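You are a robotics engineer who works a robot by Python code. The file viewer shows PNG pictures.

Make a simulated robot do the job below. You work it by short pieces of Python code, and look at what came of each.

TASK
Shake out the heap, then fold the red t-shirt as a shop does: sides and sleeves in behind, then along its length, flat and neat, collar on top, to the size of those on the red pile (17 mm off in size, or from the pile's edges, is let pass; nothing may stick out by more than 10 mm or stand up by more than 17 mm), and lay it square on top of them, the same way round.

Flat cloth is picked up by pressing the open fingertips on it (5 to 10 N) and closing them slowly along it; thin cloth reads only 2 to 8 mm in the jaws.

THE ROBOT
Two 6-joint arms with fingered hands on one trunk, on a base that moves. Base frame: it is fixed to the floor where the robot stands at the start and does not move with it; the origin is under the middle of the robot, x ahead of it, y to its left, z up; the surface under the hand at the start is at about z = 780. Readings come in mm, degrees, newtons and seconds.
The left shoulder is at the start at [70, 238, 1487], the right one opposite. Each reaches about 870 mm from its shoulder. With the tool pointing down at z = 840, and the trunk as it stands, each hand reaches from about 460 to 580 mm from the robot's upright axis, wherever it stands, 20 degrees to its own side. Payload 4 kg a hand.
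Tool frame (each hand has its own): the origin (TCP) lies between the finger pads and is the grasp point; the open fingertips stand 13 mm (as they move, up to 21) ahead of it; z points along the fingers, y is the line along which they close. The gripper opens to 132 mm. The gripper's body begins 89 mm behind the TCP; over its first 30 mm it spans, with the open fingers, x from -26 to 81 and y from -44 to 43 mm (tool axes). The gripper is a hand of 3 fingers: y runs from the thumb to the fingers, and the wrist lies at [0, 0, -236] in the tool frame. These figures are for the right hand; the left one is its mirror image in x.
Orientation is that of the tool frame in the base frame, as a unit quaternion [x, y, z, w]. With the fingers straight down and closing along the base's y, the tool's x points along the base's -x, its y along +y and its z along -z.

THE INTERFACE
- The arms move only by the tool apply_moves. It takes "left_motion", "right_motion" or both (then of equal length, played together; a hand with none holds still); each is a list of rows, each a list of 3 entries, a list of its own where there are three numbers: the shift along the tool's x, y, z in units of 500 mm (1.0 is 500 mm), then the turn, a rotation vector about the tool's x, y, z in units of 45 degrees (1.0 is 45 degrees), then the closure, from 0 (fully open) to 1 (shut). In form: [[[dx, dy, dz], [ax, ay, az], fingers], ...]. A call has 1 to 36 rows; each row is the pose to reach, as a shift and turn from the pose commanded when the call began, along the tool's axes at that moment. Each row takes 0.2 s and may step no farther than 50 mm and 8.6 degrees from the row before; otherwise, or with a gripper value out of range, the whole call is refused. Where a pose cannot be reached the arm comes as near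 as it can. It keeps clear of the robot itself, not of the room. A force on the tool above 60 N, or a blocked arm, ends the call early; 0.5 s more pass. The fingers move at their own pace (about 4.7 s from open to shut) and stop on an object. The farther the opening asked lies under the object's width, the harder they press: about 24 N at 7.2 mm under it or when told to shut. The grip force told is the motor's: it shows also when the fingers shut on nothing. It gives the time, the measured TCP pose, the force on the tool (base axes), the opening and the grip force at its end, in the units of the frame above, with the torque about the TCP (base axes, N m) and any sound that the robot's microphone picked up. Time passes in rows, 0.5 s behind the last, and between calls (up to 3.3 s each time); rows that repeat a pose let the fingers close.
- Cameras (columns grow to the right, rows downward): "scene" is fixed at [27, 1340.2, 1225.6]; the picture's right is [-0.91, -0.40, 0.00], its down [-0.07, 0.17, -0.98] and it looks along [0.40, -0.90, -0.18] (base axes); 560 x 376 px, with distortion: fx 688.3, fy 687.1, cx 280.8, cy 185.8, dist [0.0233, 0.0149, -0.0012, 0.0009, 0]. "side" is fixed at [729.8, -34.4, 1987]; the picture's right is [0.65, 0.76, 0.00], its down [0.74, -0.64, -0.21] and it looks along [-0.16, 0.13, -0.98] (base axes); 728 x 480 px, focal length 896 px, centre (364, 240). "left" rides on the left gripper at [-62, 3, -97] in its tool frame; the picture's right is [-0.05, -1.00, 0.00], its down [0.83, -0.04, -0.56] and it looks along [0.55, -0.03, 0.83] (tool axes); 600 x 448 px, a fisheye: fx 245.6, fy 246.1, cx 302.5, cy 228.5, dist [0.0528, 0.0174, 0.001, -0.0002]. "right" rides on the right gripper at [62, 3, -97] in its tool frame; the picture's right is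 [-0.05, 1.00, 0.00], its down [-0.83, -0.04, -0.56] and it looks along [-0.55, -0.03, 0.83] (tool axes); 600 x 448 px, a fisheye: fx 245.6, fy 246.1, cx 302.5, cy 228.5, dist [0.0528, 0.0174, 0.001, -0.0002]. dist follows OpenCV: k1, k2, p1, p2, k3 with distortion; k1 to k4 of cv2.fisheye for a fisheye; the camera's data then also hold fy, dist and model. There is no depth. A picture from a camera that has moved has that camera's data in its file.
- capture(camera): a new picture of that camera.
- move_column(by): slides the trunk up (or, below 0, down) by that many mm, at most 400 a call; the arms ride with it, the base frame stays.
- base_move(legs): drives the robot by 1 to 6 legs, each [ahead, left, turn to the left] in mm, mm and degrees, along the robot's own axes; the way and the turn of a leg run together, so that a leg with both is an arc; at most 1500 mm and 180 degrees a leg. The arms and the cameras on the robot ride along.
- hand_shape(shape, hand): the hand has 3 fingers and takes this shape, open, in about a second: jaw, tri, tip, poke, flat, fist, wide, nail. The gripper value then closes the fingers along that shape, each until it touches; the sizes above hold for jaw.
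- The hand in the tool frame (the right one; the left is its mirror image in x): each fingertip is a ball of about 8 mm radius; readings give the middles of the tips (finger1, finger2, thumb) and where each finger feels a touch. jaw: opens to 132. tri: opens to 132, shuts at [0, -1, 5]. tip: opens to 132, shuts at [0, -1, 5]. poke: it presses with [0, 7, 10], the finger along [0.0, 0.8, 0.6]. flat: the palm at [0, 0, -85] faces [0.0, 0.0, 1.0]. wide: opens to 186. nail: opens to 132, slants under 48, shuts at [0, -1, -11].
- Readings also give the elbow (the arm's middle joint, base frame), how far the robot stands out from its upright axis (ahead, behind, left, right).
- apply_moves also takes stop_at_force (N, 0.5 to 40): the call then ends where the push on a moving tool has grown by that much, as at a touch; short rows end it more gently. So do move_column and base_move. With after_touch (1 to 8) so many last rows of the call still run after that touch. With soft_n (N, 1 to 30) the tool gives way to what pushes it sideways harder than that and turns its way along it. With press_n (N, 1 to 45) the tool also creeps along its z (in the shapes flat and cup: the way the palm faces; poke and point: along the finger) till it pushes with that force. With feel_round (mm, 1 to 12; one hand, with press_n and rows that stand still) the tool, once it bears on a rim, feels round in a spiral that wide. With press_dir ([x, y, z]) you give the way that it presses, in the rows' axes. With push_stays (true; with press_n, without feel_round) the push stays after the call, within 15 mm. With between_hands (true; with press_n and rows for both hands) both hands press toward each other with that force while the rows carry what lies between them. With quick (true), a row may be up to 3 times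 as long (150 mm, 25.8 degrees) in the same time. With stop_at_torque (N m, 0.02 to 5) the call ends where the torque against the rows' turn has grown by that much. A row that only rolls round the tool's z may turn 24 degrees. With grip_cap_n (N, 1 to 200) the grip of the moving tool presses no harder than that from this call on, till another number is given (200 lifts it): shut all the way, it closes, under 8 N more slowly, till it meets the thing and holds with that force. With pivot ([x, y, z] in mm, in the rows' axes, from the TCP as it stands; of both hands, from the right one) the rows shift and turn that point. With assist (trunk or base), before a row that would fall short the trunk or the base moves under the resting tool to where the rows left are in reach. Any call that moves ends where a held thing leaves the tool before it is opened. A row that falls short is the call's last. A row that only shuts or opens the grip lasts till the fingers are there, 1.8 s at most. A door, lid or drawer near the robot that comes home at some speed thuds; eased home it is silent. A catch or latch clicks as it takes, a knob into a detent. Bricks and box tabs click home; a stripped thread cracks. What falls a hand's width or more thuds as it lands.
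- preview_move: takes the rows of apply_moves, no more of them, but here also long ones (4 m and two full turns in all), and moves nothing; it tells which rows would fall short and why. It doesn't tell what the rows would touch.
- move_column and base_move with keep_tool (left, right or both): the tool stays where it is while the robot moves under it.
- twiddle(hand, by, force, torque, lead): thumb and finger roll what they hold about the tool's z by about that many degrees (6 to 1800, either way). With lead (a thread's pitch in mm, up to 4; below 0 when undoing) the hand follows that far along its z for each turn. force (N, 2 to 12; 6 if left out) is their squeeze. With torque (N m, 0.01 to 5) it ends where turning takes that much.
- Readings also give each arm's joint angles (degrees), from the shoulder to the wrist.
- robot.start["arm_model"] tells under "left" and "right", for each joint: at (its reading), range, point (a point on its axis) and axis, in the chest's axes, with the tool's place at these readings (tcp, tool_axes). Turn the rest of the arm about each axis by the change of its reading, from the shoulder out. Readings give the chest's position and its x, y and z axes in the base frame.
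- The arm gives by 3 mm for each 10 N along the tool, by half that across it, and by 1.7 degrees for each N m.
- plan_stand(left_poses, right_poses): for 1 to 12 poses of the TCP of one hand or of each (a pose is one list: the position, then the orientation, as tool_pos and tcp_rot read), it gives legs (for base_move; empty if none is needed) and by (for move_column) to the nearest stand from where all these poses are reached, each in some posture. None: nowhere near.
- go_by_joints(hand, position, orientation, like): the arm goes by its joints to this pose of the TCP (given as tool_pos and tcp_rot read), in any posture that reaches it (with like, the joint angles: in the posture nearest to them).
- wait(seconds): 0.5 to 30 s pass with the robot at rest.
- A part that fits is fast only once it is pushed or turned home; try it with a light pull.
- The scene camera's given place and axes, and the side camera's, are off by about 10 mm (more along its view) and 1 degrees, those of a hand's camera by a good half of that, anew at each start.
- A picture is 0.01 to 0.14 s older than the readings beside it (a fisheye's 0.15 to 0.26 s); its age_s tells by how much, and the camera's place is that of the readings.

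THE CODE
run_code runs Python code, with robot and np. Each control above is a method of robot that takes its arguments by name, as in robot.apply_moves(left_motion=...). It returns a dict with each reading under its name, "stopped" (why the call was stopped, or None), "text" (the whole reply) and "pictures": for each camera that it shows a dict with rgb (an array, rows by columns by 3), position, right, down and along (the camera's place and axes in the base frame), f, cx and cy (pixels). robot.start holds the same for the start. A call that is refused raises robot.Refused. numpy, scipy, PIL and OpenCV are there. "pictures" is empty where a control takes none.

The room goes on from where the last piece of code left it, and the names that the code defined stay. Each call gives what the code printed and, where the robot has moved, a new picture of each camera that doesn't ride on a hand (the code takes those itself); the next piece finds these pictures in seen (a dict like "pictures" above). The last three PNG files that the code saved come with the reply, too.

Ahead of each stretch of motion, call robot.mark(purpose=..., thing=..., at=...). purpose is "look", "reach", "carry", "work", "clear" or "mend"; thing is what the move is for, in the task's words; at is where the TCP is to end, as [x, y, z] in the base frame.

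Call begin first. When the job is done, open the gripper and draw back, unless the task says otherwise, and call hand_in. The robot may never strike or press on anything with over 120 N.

Request:
begin()

```text
The code runs in /workdir/runs/start0.
clock: 0.0
left_tool_pos: [462.3, 240.2, 1047.7]
left_tcp_rot: [0.0, 1.0, 0.0, 0.0]
left_contact_force: [0.0, 0.0, 0.0]
left_torque: [0.0, 0.0, 0.0]
left_grip_width: 132.0
left_grasp_force: 0.1
left_shape: jaw
left_fingertips: [[-11.6, 74.3, 5.3], [11.6, 73.5, 4.7], [0.5, -74.8, 3.8]]
left_joint angles: [11.1, 0.4, 0.0, 104.2, 0.4, -115.1, 90.1]
left_elbow: [161.0, 240.0, 1178.0]
right_tool_pos: [606.5, -131.0, 1016.9]
right_tcp_rot: [0.0, 1.0, 0.0, -0.001]
right_contact_force: [0.0, 0.0, 0.0]
right_torque: [0.0, 0.0, 0.0]
right_grip_width: 132.0
right_grasp_force: 0.1
right_shape: jaw
right_fingertips: [[11.9, 73.3, 5.2], [-12.3, 74.1, 4.2], [0.5, -75.1, 3.5]]
right_joint angles: [38.6, -11.7, 0.0, 55.2, -9.1, -94.3, -83.3]
right_elbow: [289.0, -173.0, 1261.0]
trunk travel left (down, up): [-933.0, 7.0]
robot x, y, heading: [0.7, -0.3, 0.0]
stands out: [650.0, 240.0, 320.0, 300.0]
chest position: [4.1, 0.5, 1486.9]
chest axes: [[1.0, 0.0, -0.0028], [0.0, 1.0, -0.0003], [0.0028, 0.0003, 1.0]]
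at 0 s; pictures: scene, side
```

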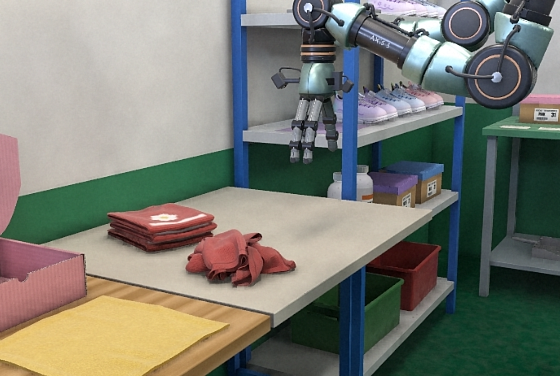

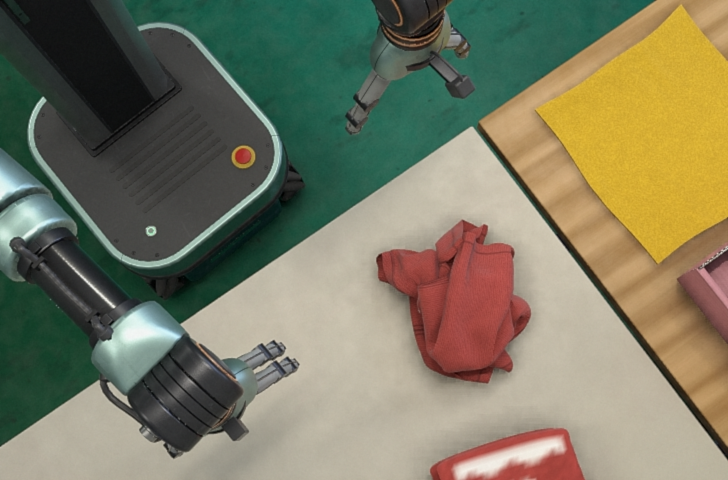

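```python
import numpy as np, cv2
from PIL import Image
print(robot.start.keys())
for k,v in robot.start.items():
    if k not in ('pictures','text'): print(k, v)
P={}
for c in ['scene','side','left','right']:
    r=robot.capture(camera=c)
    P[c]=r['pictures'][c]
    print(c,{k:v for k,v in P[c].items() if k!='rgb'})
def save(im,name,s=2):
    Image.fromarray(cv2.resize(im,None,fx=s,fy=s,interpolation=cv2.INTER_CUBIC)).save(name)
save(P['scene']['rgb'],'scene.png',3);save(P['left']['rgb'],'left.png');save(P['right']['rgb'],'right.png')
```

```text
dict_keys(['stopped', 'text', 'clock', 'left_tool_pos', 'left_tcp_rot', 'left_contact_force', 'left_torque', 'left_grip_width', 'left_grasp_force', 'left_shape', 'left_fingertips', 'left_joint angles', 'left_elbow', 'right_tool_pos', 'right_tcp_rot', 'right_contact_force', 'right_torque', 'right_grip_width', 'right_grasp_force', 'right_shape', 'right_fingertips', 'right_joint angles', 'right_elbow', 'trunk travel left (down, up)', 'robot x, y, heading', 'stands out', 'chest position', 'chest axes', 'pictures', 'arm_model'])
stopped None
clock 0.0
left_tool_pos [462.3, 240.2, 1047.7]
left_tcp_rot [0.0, 1.0, 0.0, 0.0]
left_contact_force [0.0, 0.0, 0.0]
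left_torque [0.0, 0.0, 0.0]
left_grip_width 132.0
left_grasp_force 0.1
left_shape jaw
left_fingertips [[-11.6, 74.3, 5.3], [11.6, 73.5, 4.7], [0.5, -74.8, 3.8]]
left_joint angles [11.1, 0.4, 0.0, 104.2, 0.4, -115.1, 90.1]
left_elbow [161.0, 240.0, 1178.0]
right_tool_pos [606.5, -131.0, 1016.9]
right_tcp_rot [0.0, 1.0, 0.0, -0.001]
right_contact_force [0.0, 0.0, 0.0]
right_torque [0.0, 0.0, 0.0]
right_grip_width 132.0
right_grasp_force 0.1
right_shape jaw
right_fingertips [[11.9, 73.3, 5.2], [-12.3, 74.1, 4.2], [0.5, -75.1, 3.5]]
right_joint angles [38.6, -11.7, 0.0, 55.2, -9.1, -94.3, -83.3]
right_elbow [289.0, -173.0, 1261.0]
trunk travel left (down, up) [-933.0, 7.0]
robot x, y, heading [0.7, -0.3, 0.0]
stands out [650.0, 240.0, 320.0, 300.0]
chest position [4.1, 0.5, 1486.9]
chest axes [[1.0, 0.0, -0.0028], [0.0, 1.0, -0.0003], [0.0028, 0.0003, 1.0]]
arm_model {'left': {'at': [11.06, 0.42, 0.0, 104.17, 0.42, -115.1, 90.1], 'range': [[-66.0, 170.0], [-23.0, 147.0], [0.0, 0.0], [2.0, 144.0], [-164.0, 164.0], [-115.0, 115.0], [-172.0, 172.0]], 'point': [[65.9, 167.4, 0.7], [65.9, 237.2, 0.7], [84.6, 237.9, -93.6], [157.6, 239.6, -307.9], [261.6, 239.6, -291.6], [455.4, 239.2, -199.7], [455.7, 239.3, -254.7]], 'axis': [[0.0, -1.0, -0.0003], [0.9809, -0.0001, 0.1945], [0.0, 0.0, 0.0], [0.0014, -1.0, -0.0075], [-0.9034, 0.0019, -0.4287], [-0.0017, -1.0, -0.0009], [-0.005, -0.0009, 1.0]], 'slides': [False, False, False, False, False, False, False], 'tcp': [456.6, 239.4, -436.0], 'tool_axes': [[-1.0, 0.0, -0.005], [0.0, 1.0, 0.0009], [0.005, 0.0009, -1.0]]}, 'right': {'at': [38.62, -11.69, 0.0, 55.22, -9.15, -94.3, -83.32], 'range': [[-66.0, 170.0], [-23.0, 147.0], [0.0, 0.0], [2.0, 144.0], [-164.0, 164.0], [-115.0, 115.0], [-172.0, 172.0]], 'point': [[65.9, -168.4, 0.6], [65.9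, -238.2, 0.5], [124.8, -218.7, -72.9], [285.8, -173.2, -225.4], [387.5, -156.5, -246.9], [599.9, -131.8, -229.9], [600.1, -131.7, -284.9]], 'axis': [[0.0, -1.0, -0.0003], [-0.7796, 0.0002, -0.6263], [0.0, 0.0, 0.0], [0.1269, -0.9792, -0.1582], [0.9902, 0.1155, 0.0789], [0.1159, -0.9933, 0.0002], [0.0039, 0.0002, -1.0]], 'slides': [False, False, False, False, False, False, False], 'tcp': [600.8, -131.7, -466.3], 'tool_axes': [[-1.0, 0.0004, -0.0039], [0.0004, 1.0, 0.0002], [0.0039, 0.0002, -1.0]]}}
scene {'position': array([  27. , 1340.2, 1225.6]), 'right': array([-0.9144, -0.4048,  0.    ]), 'down': array([-0.0739,  0.1669, -0.9832]), 'along': array([ 0.398 , -0.8991, -0.1825]), 'f': 688.3, 'cx': 280.8, 'cy': 185.8, 'fy': 687.1, 'dist': array([ 0.0233,  0.0149, -0.0012,  0.0009,  0.    ]), 'model': 'radial', 'age_s': 0.051}
side {'position': array([ 729.8,  -34.4, 1987. ]), 'right': array([0.6525, 0.7578, 0.    ]), 'down': array([ 0.7415, -0.6385, -0.2062]), 'along': array([-0.1562,  0.1345, -0.9785]), 'f': 895.7, 'cx': 364.0, 'cy': 240.0, 'age_s': 0.047}
left {'position': array([ 524.7,  243.1, 1145.4]), 'right': array([ 5.190e-02, -9.986e-01, -9.000e-04]), 'down': array([-0.83  , -0.0437,  0.5561]), 'along': array([-0.5553, -0.0281, -0.8312]), 'f': 245.6, 'cx': 302.5, 'cy': 228.5, 'fy': 246.1, 'dist': array([ 0.0528,  0.0174,  0.001 , -0.0002]), 'model': 'fisheye', 'age_s': 0.19}
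right {'position': array([ 543.3, -127.8, 1113.3]), 'right': array([ 5.230e-02,  9.986e-01, -1.000e-04]), 'down': array([ 0.8317, -0.0437,  0.5536]), 'along': array([ 0.5528, -0.029 , -0.8328]), 'f': 245.6, 'cx': 302.5, 'cy': 228.5, 'fy': 246.1, 'dist': array([ 0.0528,  0.0174,  0.001 , -0.0002]), 'model': 'fisheye', 'age_s': 0.164}
at 0 s; pictures: scene.png, left.png, right.png
```

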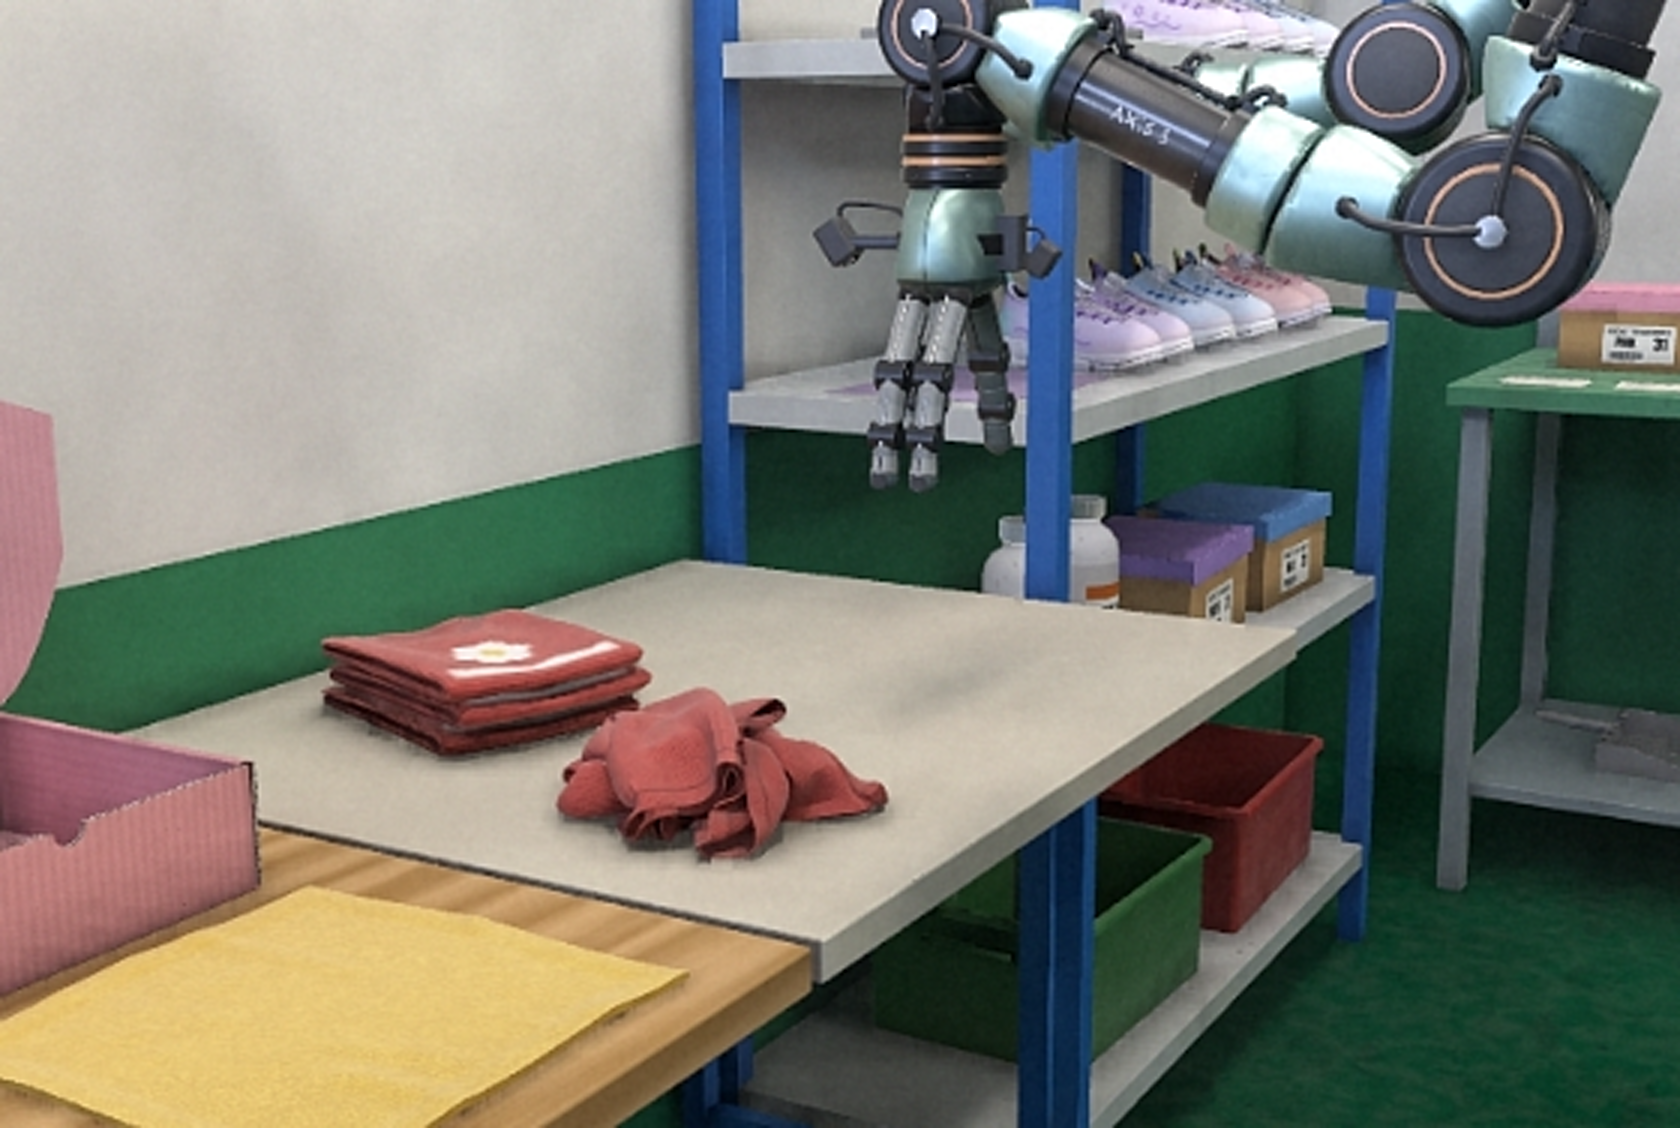

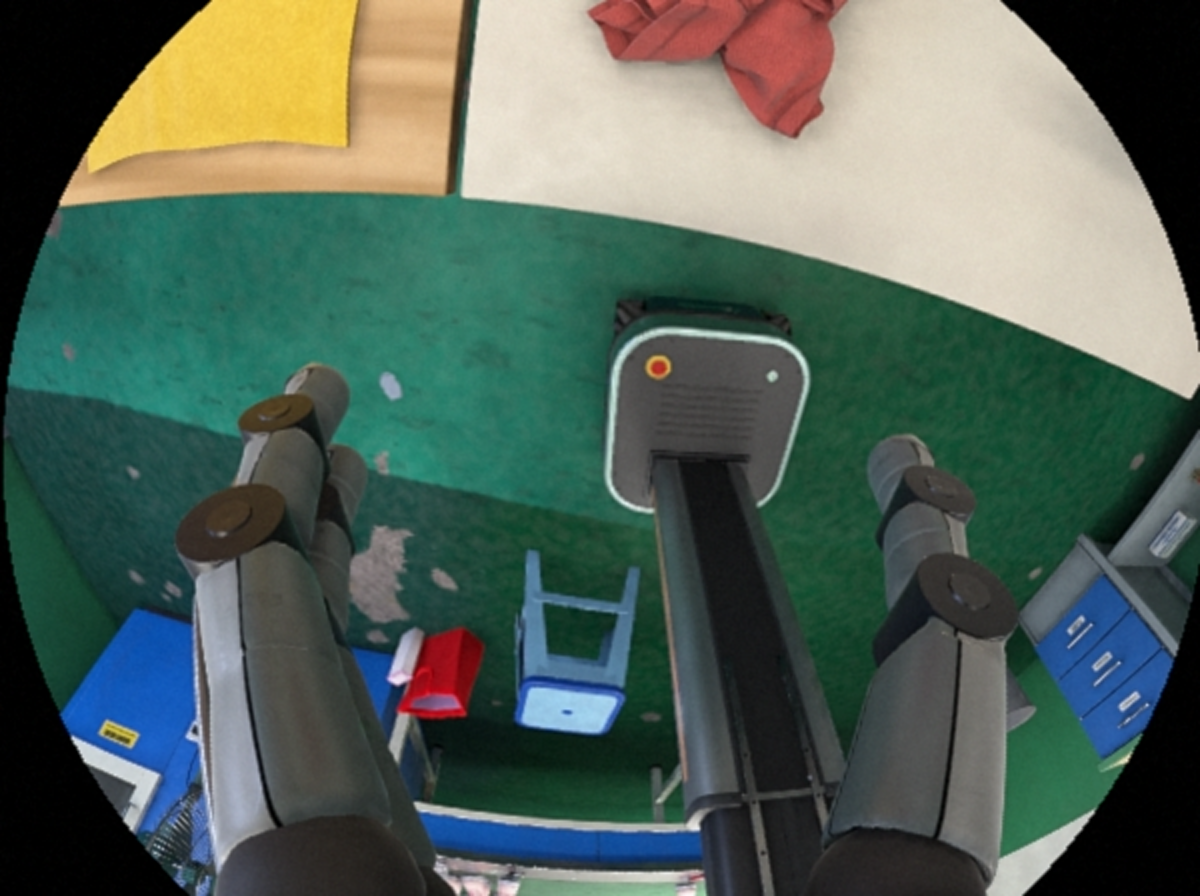

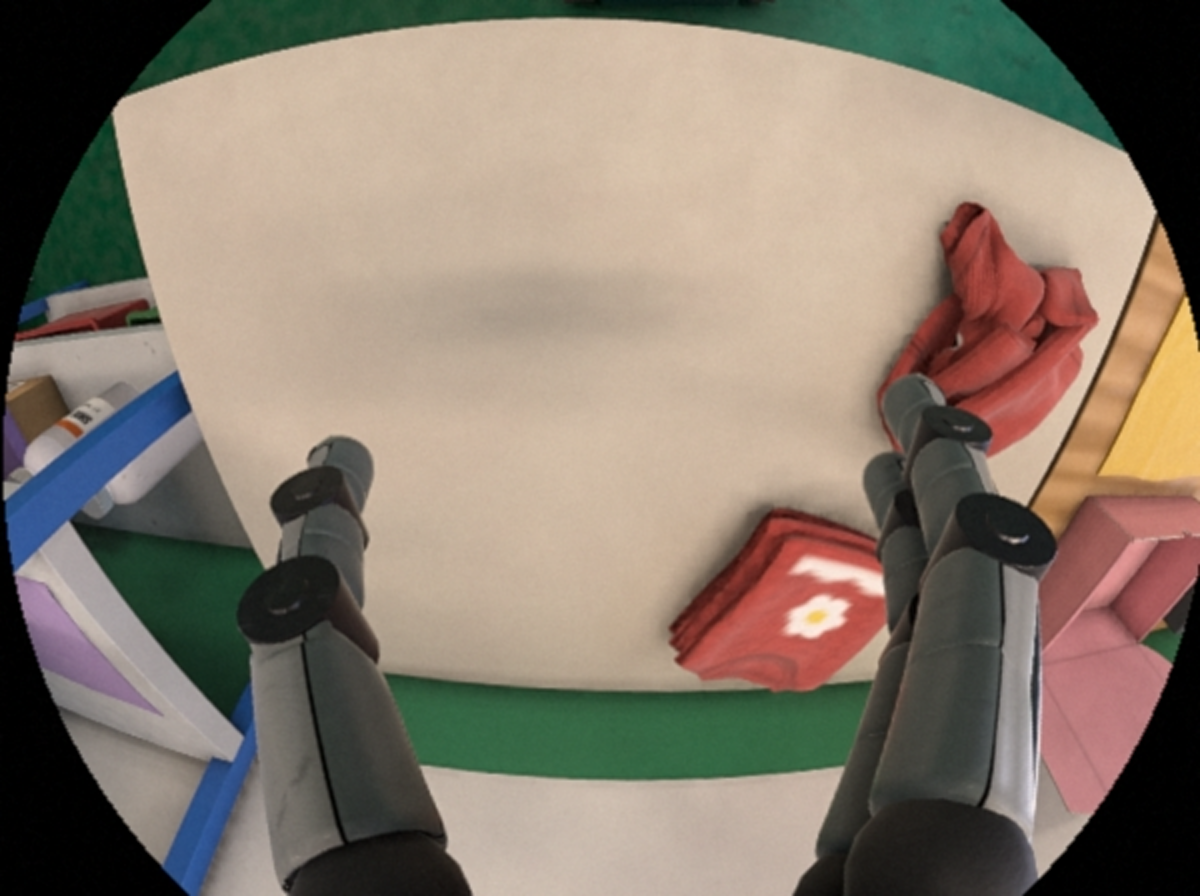

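```python
from scipy.spatial.transform import Rotation as Rot
def proj(cam,X):
    X=np.asarray(X,float); sh=X.shape[:-1]; X=X.reshape(-1,3)-cam['position']
    x=X@cam['right']; y=X@cam['down']; z=X@cam['along']
    fx=cam['f']; fy=cam.get('fy',fx); m=cam.get('model')
    if m=='fisheye':
        r=np.hypot(x,y); th=np.arctan2(r,z); k=cam['dist']
        td=th*(1+k[0]*th**2+k[1]*th**4+k[2]*th**6+k[3]*th**8)
        s=td/np.maximum(r,1e-9); a=x*s;b=y*s
        bad=th>1.35
    else:
        bad=z<=1
        z=np.maximum(z,1)
        a=x/z;b=y/z
        if m=='radial':
            k1,k2,p1,p2,k3=cam['dist']; r2=a*a+b*b; g=1+k1*r2+k2*r2*r2+k3*r2**3
            a,b=a*g+2*p1*a*b+p2*(r2+2*a*a), b*g+p1*(r2+2*b*b)+2*p2*a*b
    u=fx*a+cam['cx'];v=fy*b+cam['cy']
    u[bad]=-1e4
    return np.stack([u,v],-1).reshape(sh+(2,))
def ray(cam,uv):
    fx=cam['f']; fy=cam.get('fy',fx); m=cam.get('model')
    K=np.array([[fx,0,cam['cx']],[0,fy,cam['cy']],[0,0,1.]])
    p=np.array(uv,float).reshape(1,1,2)
    if m=='fisheye':
        a=(uv[0]-cam['cx'])/fx;b=(uv[1]-cam['cy'])/fy; td=np.hypot(a,b);k=cam['dist'];th=td
        for i in range(30): th=td/(1+k[0]*th**2+k[1]*th**4+k[2]*th**6+k[3]*th**8)
        d=np.array([a/td*np.sin(th),b/td*np.sin(th),np.cos(th)])
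    elif m=='radial':
        a,b=cv2.undistortPoints(p,K,np.array(cam['dist'])).ravel(); d=np.array([a,b,1])
    else:
        d=np.array([(uv[0]-cam['cx'])/fx,(uv[1]-cam['cy'])/fy,1])
    d=d[0]*cam['right']+d[1]*cam['down']+d[2]*cam['along']
    return d/np.linalg.norm(d)
def onz(cam,uv,z=780):
    d=ray(cam,uv); p=cam['position']; return p+d*(z-p[2])/d[2]
def tri(*obs):
    A=np.zeros((3,3));b=np.zeros(3)
    for cam,uv in obs:
        d=ray(cam,uv);M=np.eye(3)-np.outer(d,d);A+=M;b+=M@cam['position']
    X=np.linalg.solve(A,b)
    res=[np.linalg.norm(np.cross(X-cam['position'],ray(cam,uv))) for cam,uv in obs]
    return X,np.round(res,1)
def ortho(cam,z=780,xr=(350,1150),yr=(-750,550),s=1.0,grid=50,name=None):
    # image up = +x, image left = +y
    xs=np.arange(xr[1],xr[0],-1/s); ys=np.arange(yr[1],yr[0],-1/s)
    Y,X=np.meshgrid(ys,xs); uv=proj(cam,np.stack([X,Y,np.full_like(X,z)],-1)).astype(np.float32)
    im=cv2.remap(cam['rgb'],uv[...,0],uv[...,1],cv2.INTER_CUBIC)
    im=np.ascontiguousarray(im)
    if grid:
        ov=im.copy()
        for x in range(int(np.ceil(xr[0]/grid)*grid),int(xr[1])+1,grid):
            v=int(round((xr[1]-x)*s)); cv2.line(ov,(0,v),(im.shape[1],v),(0,255,255) if x%100==0 else (0,120,255),1)
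        for y in range(int(np.ceil(yr[0]/grid)*grid),int(yr[1])+1,grid):
            u=int(round((yr[1]-y)*s)); cv2.line(ov,(u,0),(u,im.shape[0]),(0,255,255) if y%100==0 else (0,120,255),1)
        im=cv2.addWeighted(ov,0.3,im,0.7,0)
        for x in range(int(np.ceil(xr[0]/grid)*grid),int(xr[1])+1,grid):
            cv2.putText(im,str(x),(2,int((xr[1]-x)*s)+4),0,0.42,(0,0,255),1,cv2.LINE_AA)
        for y in range(int(np.ceil(yr[0]/grid)*grid),int(yr[1])+1,grid):
            cv2.putText(im,str(y),(int((yr[1]-y)*s)-14,12),0,0.42,(0,0,255),1,cv2.LINE_AA)
    if name: Image.fromarray(im).save(name)
    return im
ortho(P['side'],name='o_side.png');ortho(P['right'],name='o_right.png',xr=(350,1250));ortho(P['scene'],name='o_scene.png',xr=(350,1250))
```

```text
at 0 s; pictures: o_side.png, o_right.png, o_scene.png
```

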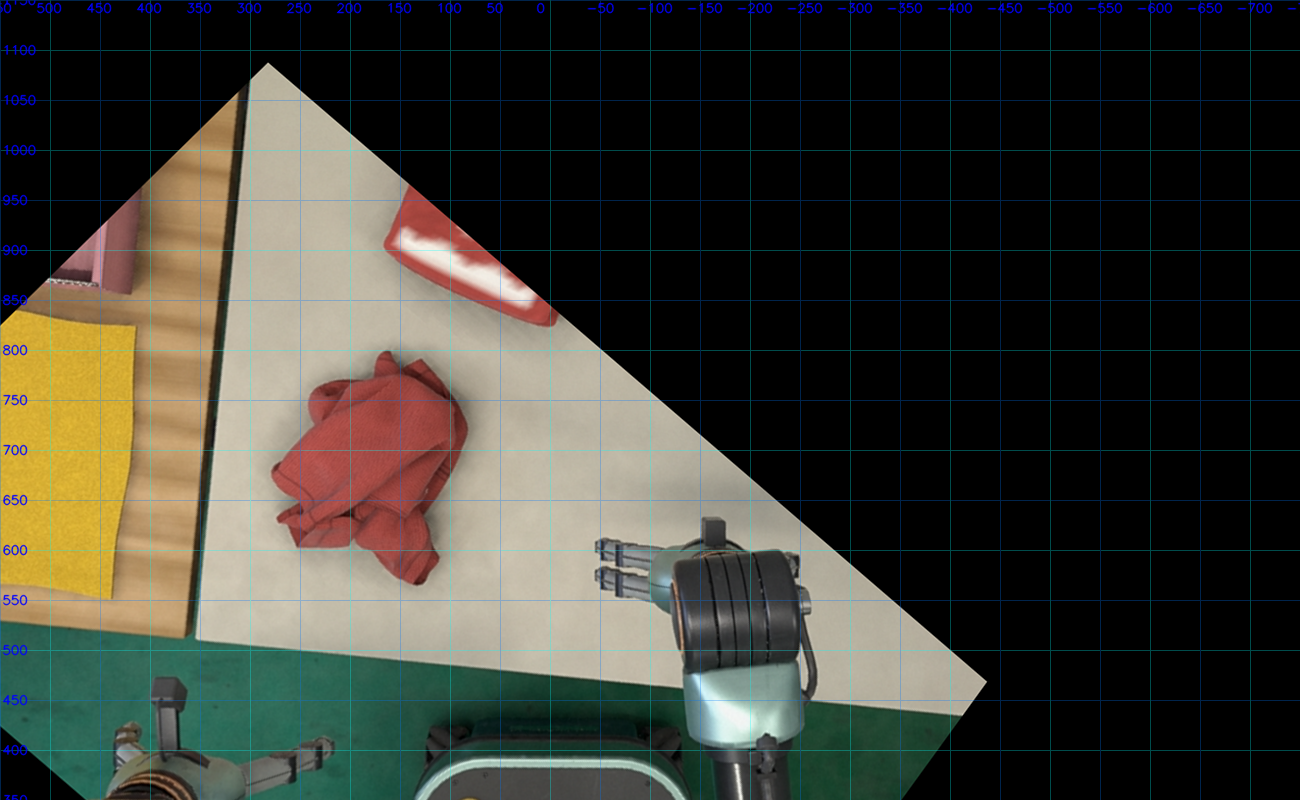

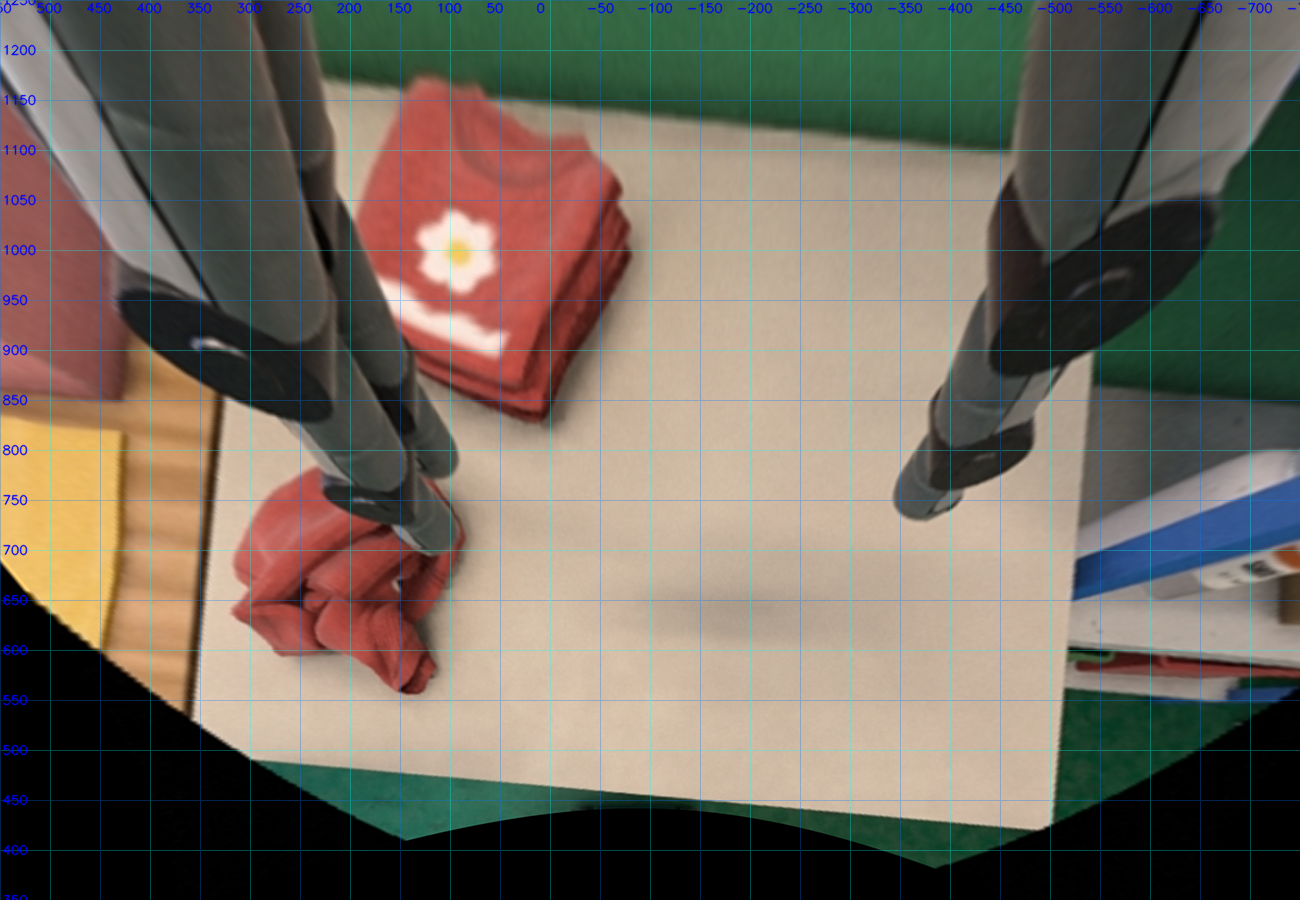

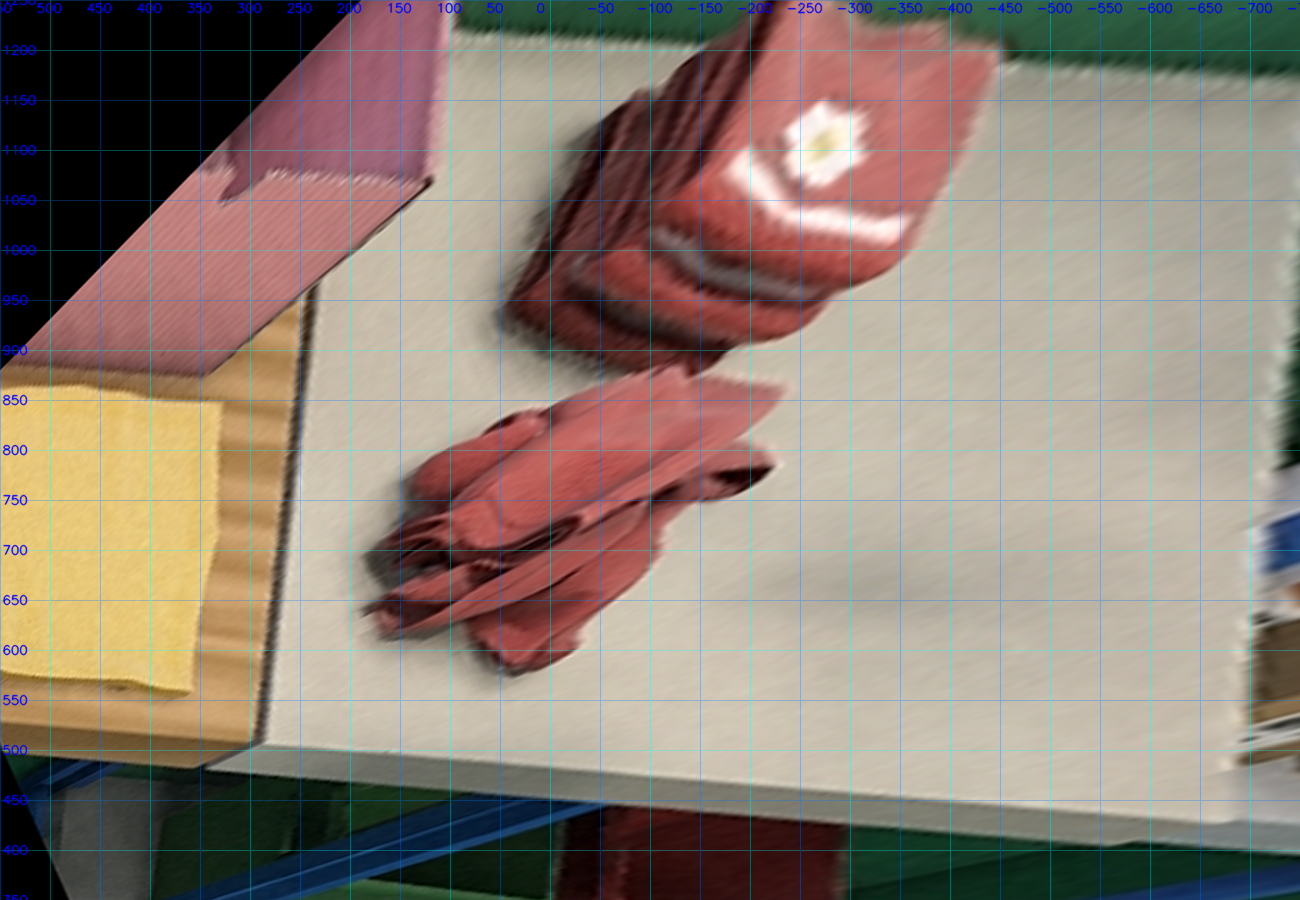

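```python
def cap(c,n=4):
    ps=[robot.capture(camera=c)['pictures'][c] for i in range(n)]
    p=dict(ps[-1]); p['rgb']=np.mean([q['rgb'].astype(float) for q in ps],0).round().astype(np.uint8); p['name']=c
    return p
def crop(cam,u0,v0,u1,v1,s,name=None,gamma=1.0,tick=10):
    im=cam['rgb'][v0:v1,u0:u1]
    im=cv2.resize(im,None,fx=s,fy=s,interpolation=cv2.INTER_CUBIC)
    if gamma!=1: im=(255*(im/255.)**gamma).astype(np.uint8)
    im=np.ascontiguousarray(im)
    if tick:
        for u in range((u0//tick+1)*tick,u1,tick):
            x=int((u-u0+.5)*s); cv2.line(im,(x,0),(x,6),(0,0,255),1)
            if u%(2*tick)==0: cv2.putText(im,str(u),(x-12,18),0,0.4,(0,0,255),1,cv2.LINE_AA)
        for v in range((v0//tick+1)*tick,v1,tick):
            y=int((v-v0+.5)*s); cv2.line(im,(0,y),(6,y),(0,0,255),1)
            if v%(2*tick)==0: cv2.putText(im,str(v),(8,y+4),0,0.4,(0,0,255),1,cv2.LINE_AA)
    if name: Image.fromarray(im).save(name)
    return im
P0={c:cap(c,6) for c in ['scene','side','left','right']}
crop(P0['side'],360,200,560,400,5,'a.png')
crop(P0['scene'],90,190,310,300,6,'b.png')
crop(P0['right'],320,80,580,360,4,'c.png')
```

```text
at 0 s; pictures: a.png, b.png, c.png
```

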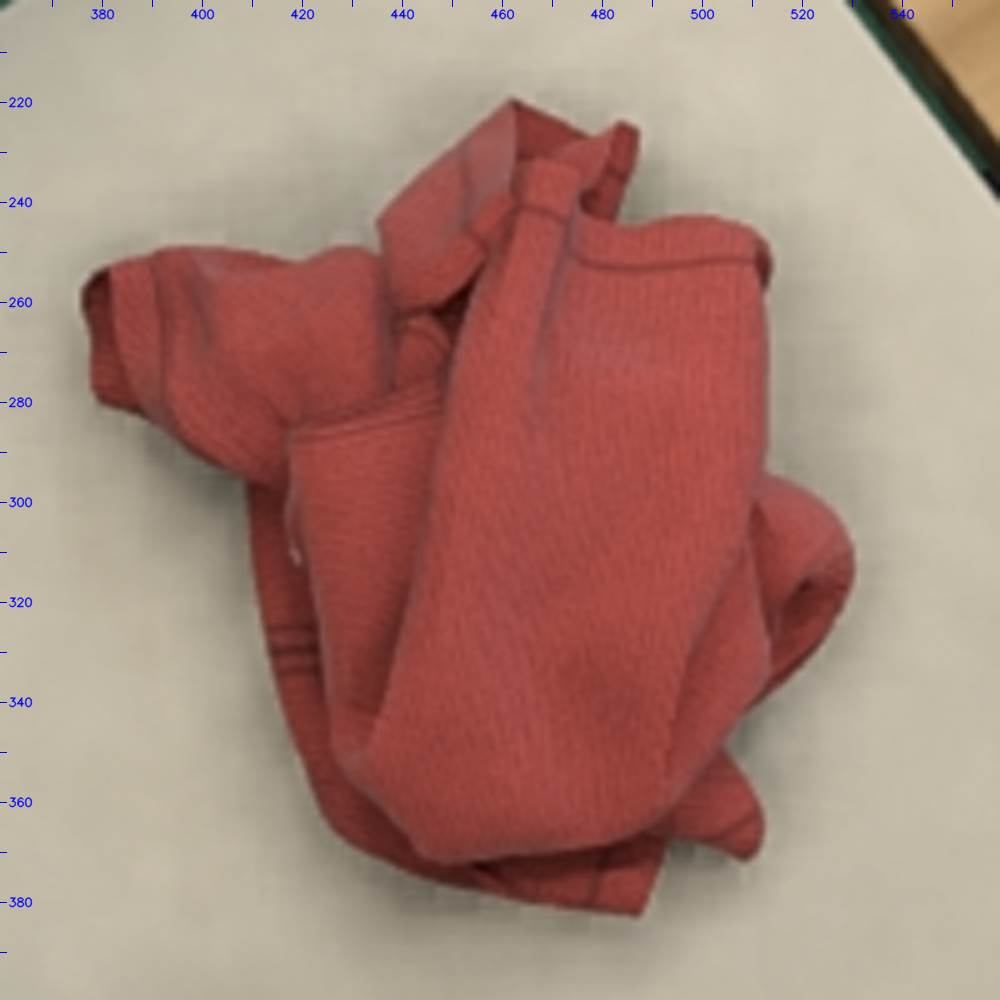

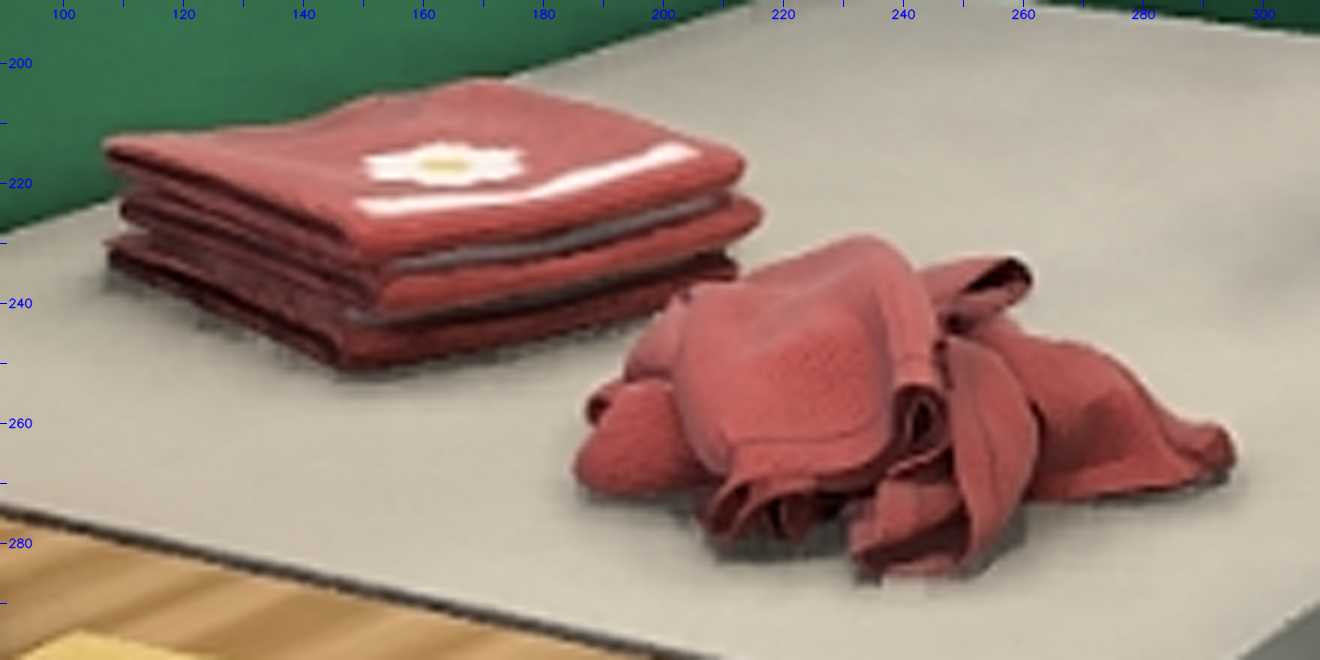

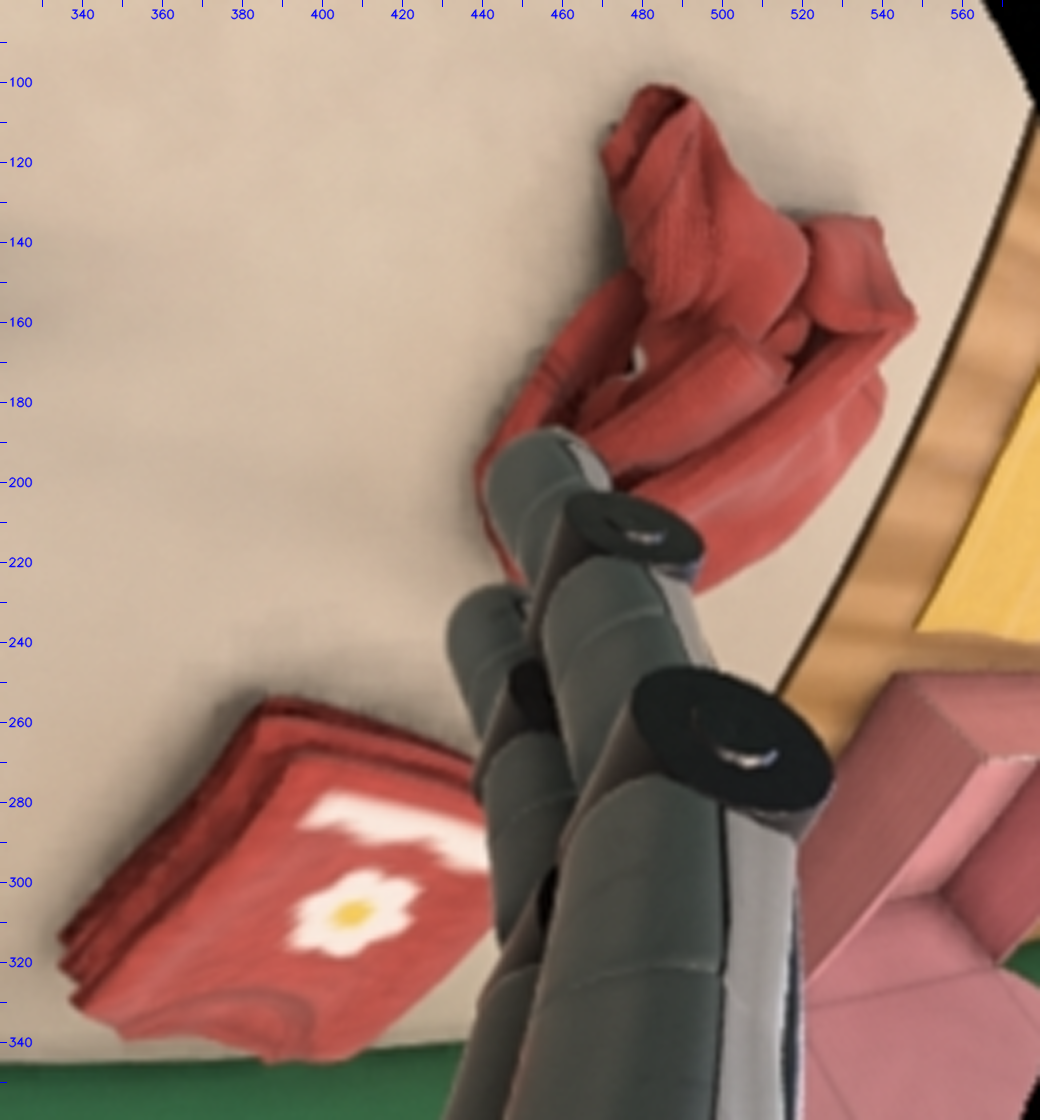

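```python
def tiles(items,name,half=12,s=12,cols=4):
    ims=[]
    for cam,(u,v),lab in items:
        u0=int(round(u))-half; v0=int(round(v))-half
        pad=cv2.copyMakeBorder(cam['rgb'],half*2,half*2,half*2,half*2,cv2.BORDER_CONSTANT)
        im=pad[v0+half*2:v0+half*4+1,u0+half*2:u0+half*4+1]
        im=np.ascontiguousarray(cv2.resize(im,None,fx=s,fy=s,interpolation=cv2.INTER_CUBIC))
        x=int((u-u0+.5)*s);y=int((v-v0+.5)*s)
        cv2.drawMarker(im,(x,y),(0,255,0),cv2.MARKER_CROSS,14,1)
        cv2.putText(im,f"{lab} {u:.1f},{v:.1f}",(3,14),0,0.45,(255,0,255),1,cv2.LINE_AA)
        ims.append(im)
    while len(ims)%cols: ims.append(np.zeros_like(ims[0]))
    Image.fromarray(np.vstack([np.hstack(ims[i:i+cols]) for i in range(0,len(ims),cols)])).save(name)
def tipsW(st,h):
    return np.array(st[h+'_tool_pos'])+Rot.from_quat(st[h+'_tcp_rot']).apply(st[h+'_fingertips'])
st=robot.start
it=[]
for c in ['side','scene']:
    for h in ['left','right']:
        for i,X in enumerate(tipsW(st,h)):
            it.append((P0[c],proj(P0[c],X),f'{c} {h}{i}'))
tiles(it,'a.png',half=18,s=8)
S,C,L,R=P0['side'],P0['scene'],P0['left'],P0['right']
it=[(S,(472,126),'A'),(C,(273.7,314.3),'A'),(L,(230.7,98.2),'A'),(C,(432,210.3),'B'),(R,(58.7,50.2),'B'),(C,(228,186.3),'C'),
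(S,(535,109),'Y1'),(C,(229.7,323.7),'Y1'),(L,(173.2,72.7),'Y1'),(S,(659,263),'Y2'),(C,(103.7,295),'Y2'),(R,(548,237),'Y2'),
(S,(682,5),'Y3'),(L,(44,85.5),'Y3'),(S,(478,121),'W'),(C,(269.5,315.5),'W')]
tiles(it,'b.png')
```

```text
at 0 s; pictures: a.png, b.png
```

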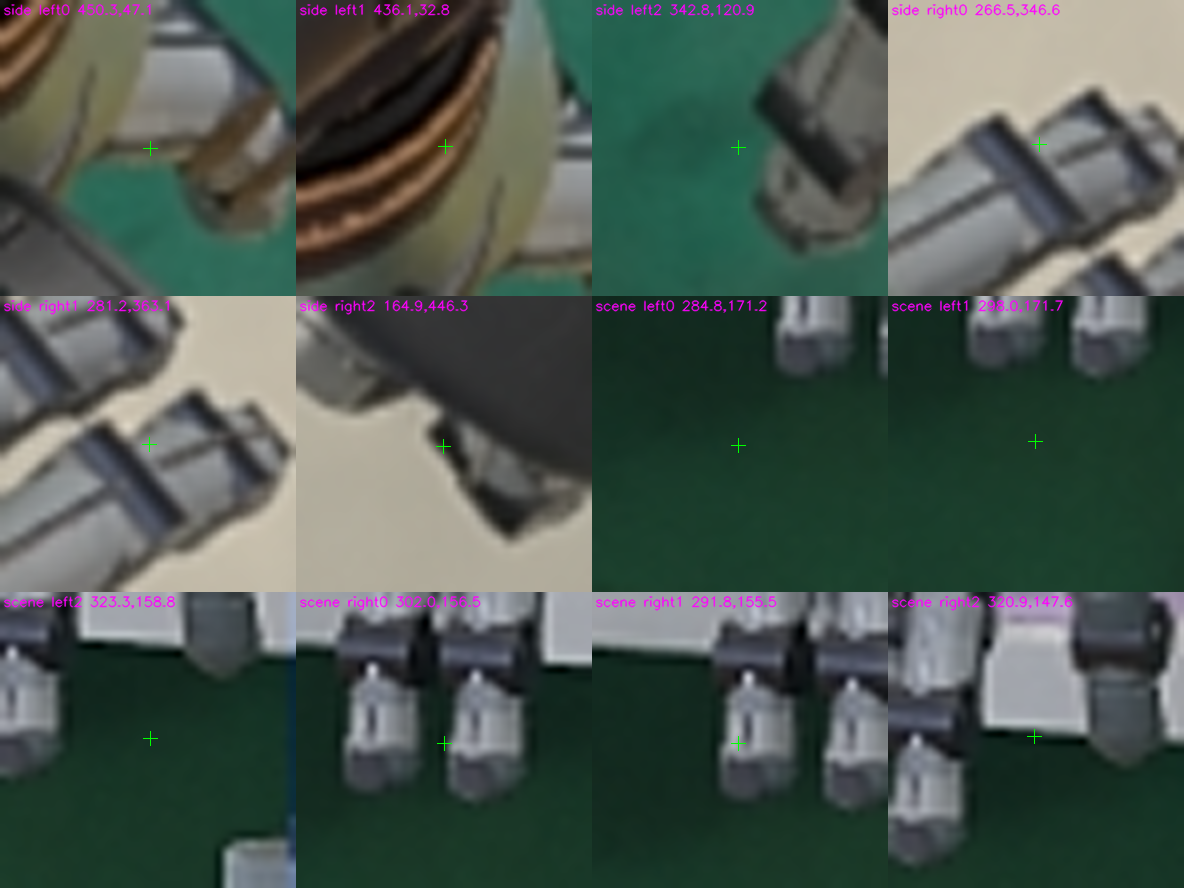

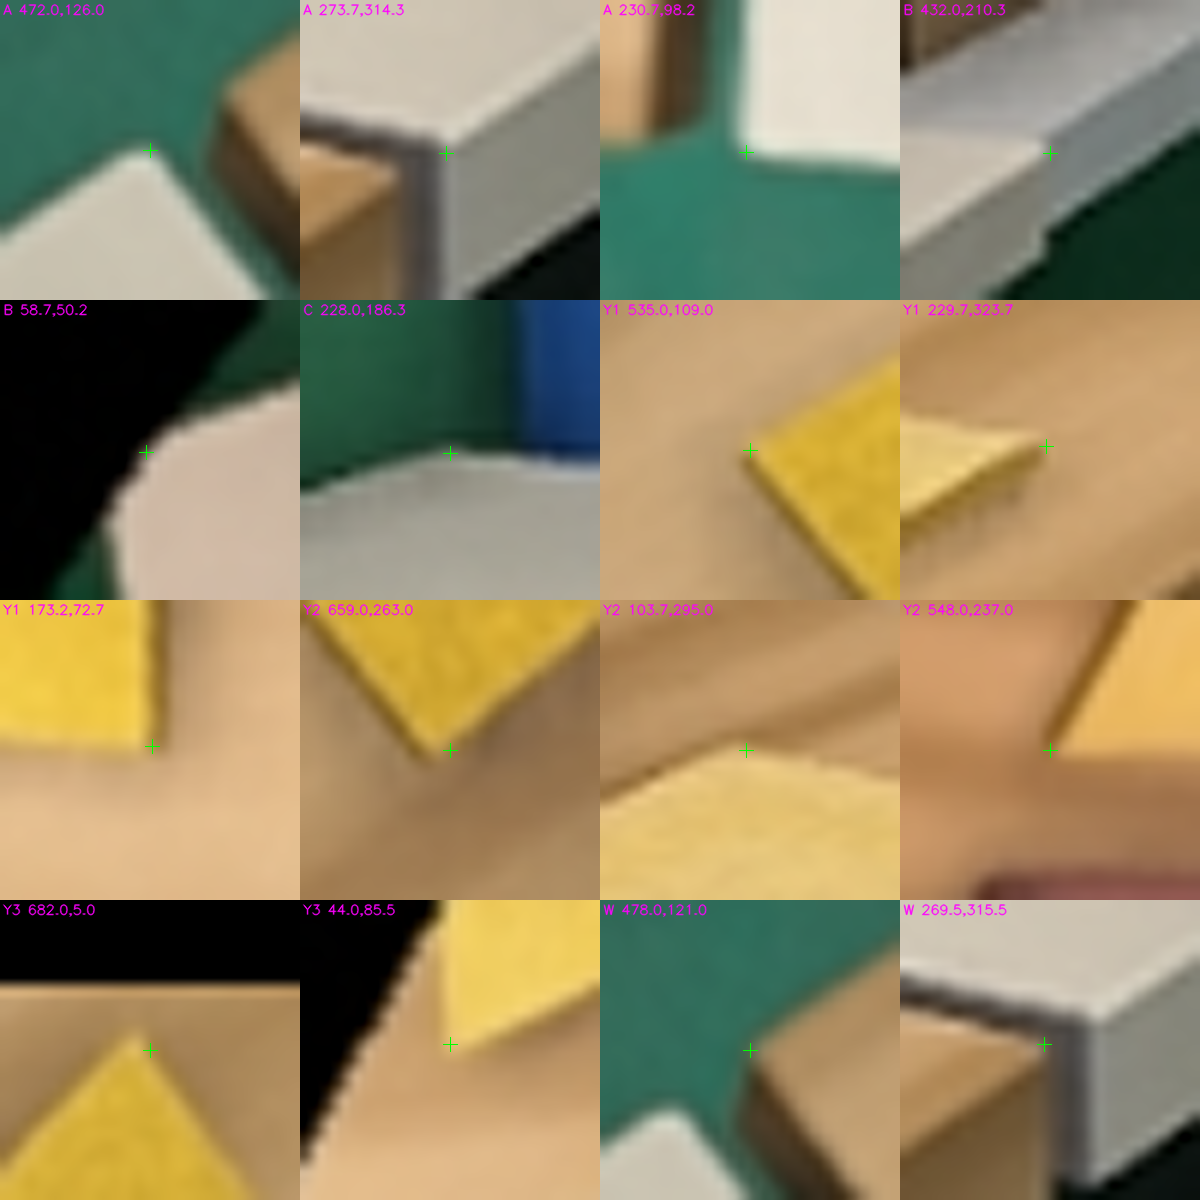

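```python
from scipy.optimize import least_squares
from scipy.ndimage import map_coordinates, gaussian_filter
CORR={c:np.zeros(6) for c in ['scene','side','left','right']}
def fix(cam,corr=None):
    c=(corr or CORR)[cam['name']]
    raw=cam.get('raw',cam)
    M=np.stack([raw['right'],raw['down'],raw['along']],1)
    U,_,Vt=np.linalg.svd(M);M=U@Vt
    M2=M@Rot.from_rotvec(np.radians(c[:3])).as_matrix()
    o=dict(raw);o['raw']=raw;o['right'],o['down'],o['along']=M2.T;o['position']=raw['position']+M@c[3:]
    return o
def edgepts(cam,pts,w=3.5):
    # refine points along a polyline of pixels to the strongest colour edge across it
    im=gaussian_filter(cam['rgb'].astype(float),(0.6,0.6,0)); out=[]
    pts=np.array(pts,float)
    for i,p in enumerate(pts):
        t=pts[min(i+1,len(pts)-1)]-pts[max(i-1,0)];t/=np.linalg.norm(t);n=np.array([-t[1],t[0]])
        s=np.arange(-w,w+.01,.1); q=p+s[:,None]*n
        v=np.stack([map_coordinates(im[...,k],[q[:,1],q[:,0]],order=3) for k in range(3)],1)
        g=np.linalg.norm(np.gradient(v,axis=0),axis=1); out.append(q[np.argmax(g)])
    return np.array(out)
def seg(a,b,n): return np.linspace(a,b,n)
def segW(cam,A,B,n): return proj(cam,seg(np.array(A,float),np.array(B,float),n))
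EDG=[]
EDG.append((S,'front',edgepts(S,seg((460,133),(200,313),6))))
EDG.append((S,'front',edgepts(S,seg((85,392),(8,443),3))))
EDG.append((S,'left',edgepts(S,seg((480,136),(720,461),6),2.5)))
EDG.append((C,'front',edgepts(C,seg((285,306),(420,217.5),6),2)))
EDG.append((C,'left',edgepts(C,seg((262,310.5),(95,275),6),1.5)))
EDG.append((C,'back',edgepts(C,seg((185,199),(222,188),3),2.5)))
EDG.append((C,'back',edgepts(C,seg((50,241),(100,225),3),2.5)))
EDG.append((C,'right',edgepts(C,seg((255,189),(320,197),3),2.5)))
EDG.append((R,'front',edgepts(R,segW(R,(424,-450,780),(486,270,780),10),4)))
EDG.append((R,'right',edgepts(R,segW(R,(450,-504,780),(880,-542,780),6),4)))
EDG.append((R,'left',edgepts(R,segW(R,(550,353,780),(830,326,780),5),2.5)))
EDG.append((R,'back',edgepts(R,segW(R,(1102,-430,780),(1148,-10,780),5),3)))
EDG.append((L,'front',edgepts(L,[(240,99),(290,104),(340,113),(390,125),(440,139),(490,156),(540,176),(585,195)],4)))
EDG.append((L,'left',edgepts(L,[(231,90),(233,60),(236,30),(239,8)],3)))
ims=[]
for cam in [S,C,L,R]:
    im=cv2.resize(cam['rgb'],None,fx=1,fy=1).copy()
    for c_,k,pp in EDG:
        if c_ is cam:
            for p in pp: cv2.circle(im,tuple(np.round(p).astype(int)),2,(255,0,255),-1)
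    ims.append(cv2.copyMakeBorder(im,0,480-im.shape[0],0,728-im.shape[1],0))
Image.fromarray(np.vstack([np.hstack(ims[:2]),np.hstack(ims[2:])])).save('a.png')
it=[]
for h in ['left','right']:
    for i,X in enumerate(tipsW(st,h)): it.append((P0[h],proj(P0[h],X),f'{h}{i}'))
tiles(it,'b.png',half=32,s=5,cols=3)
```

```text
at 0 s; pictures: a.png, b.png
```

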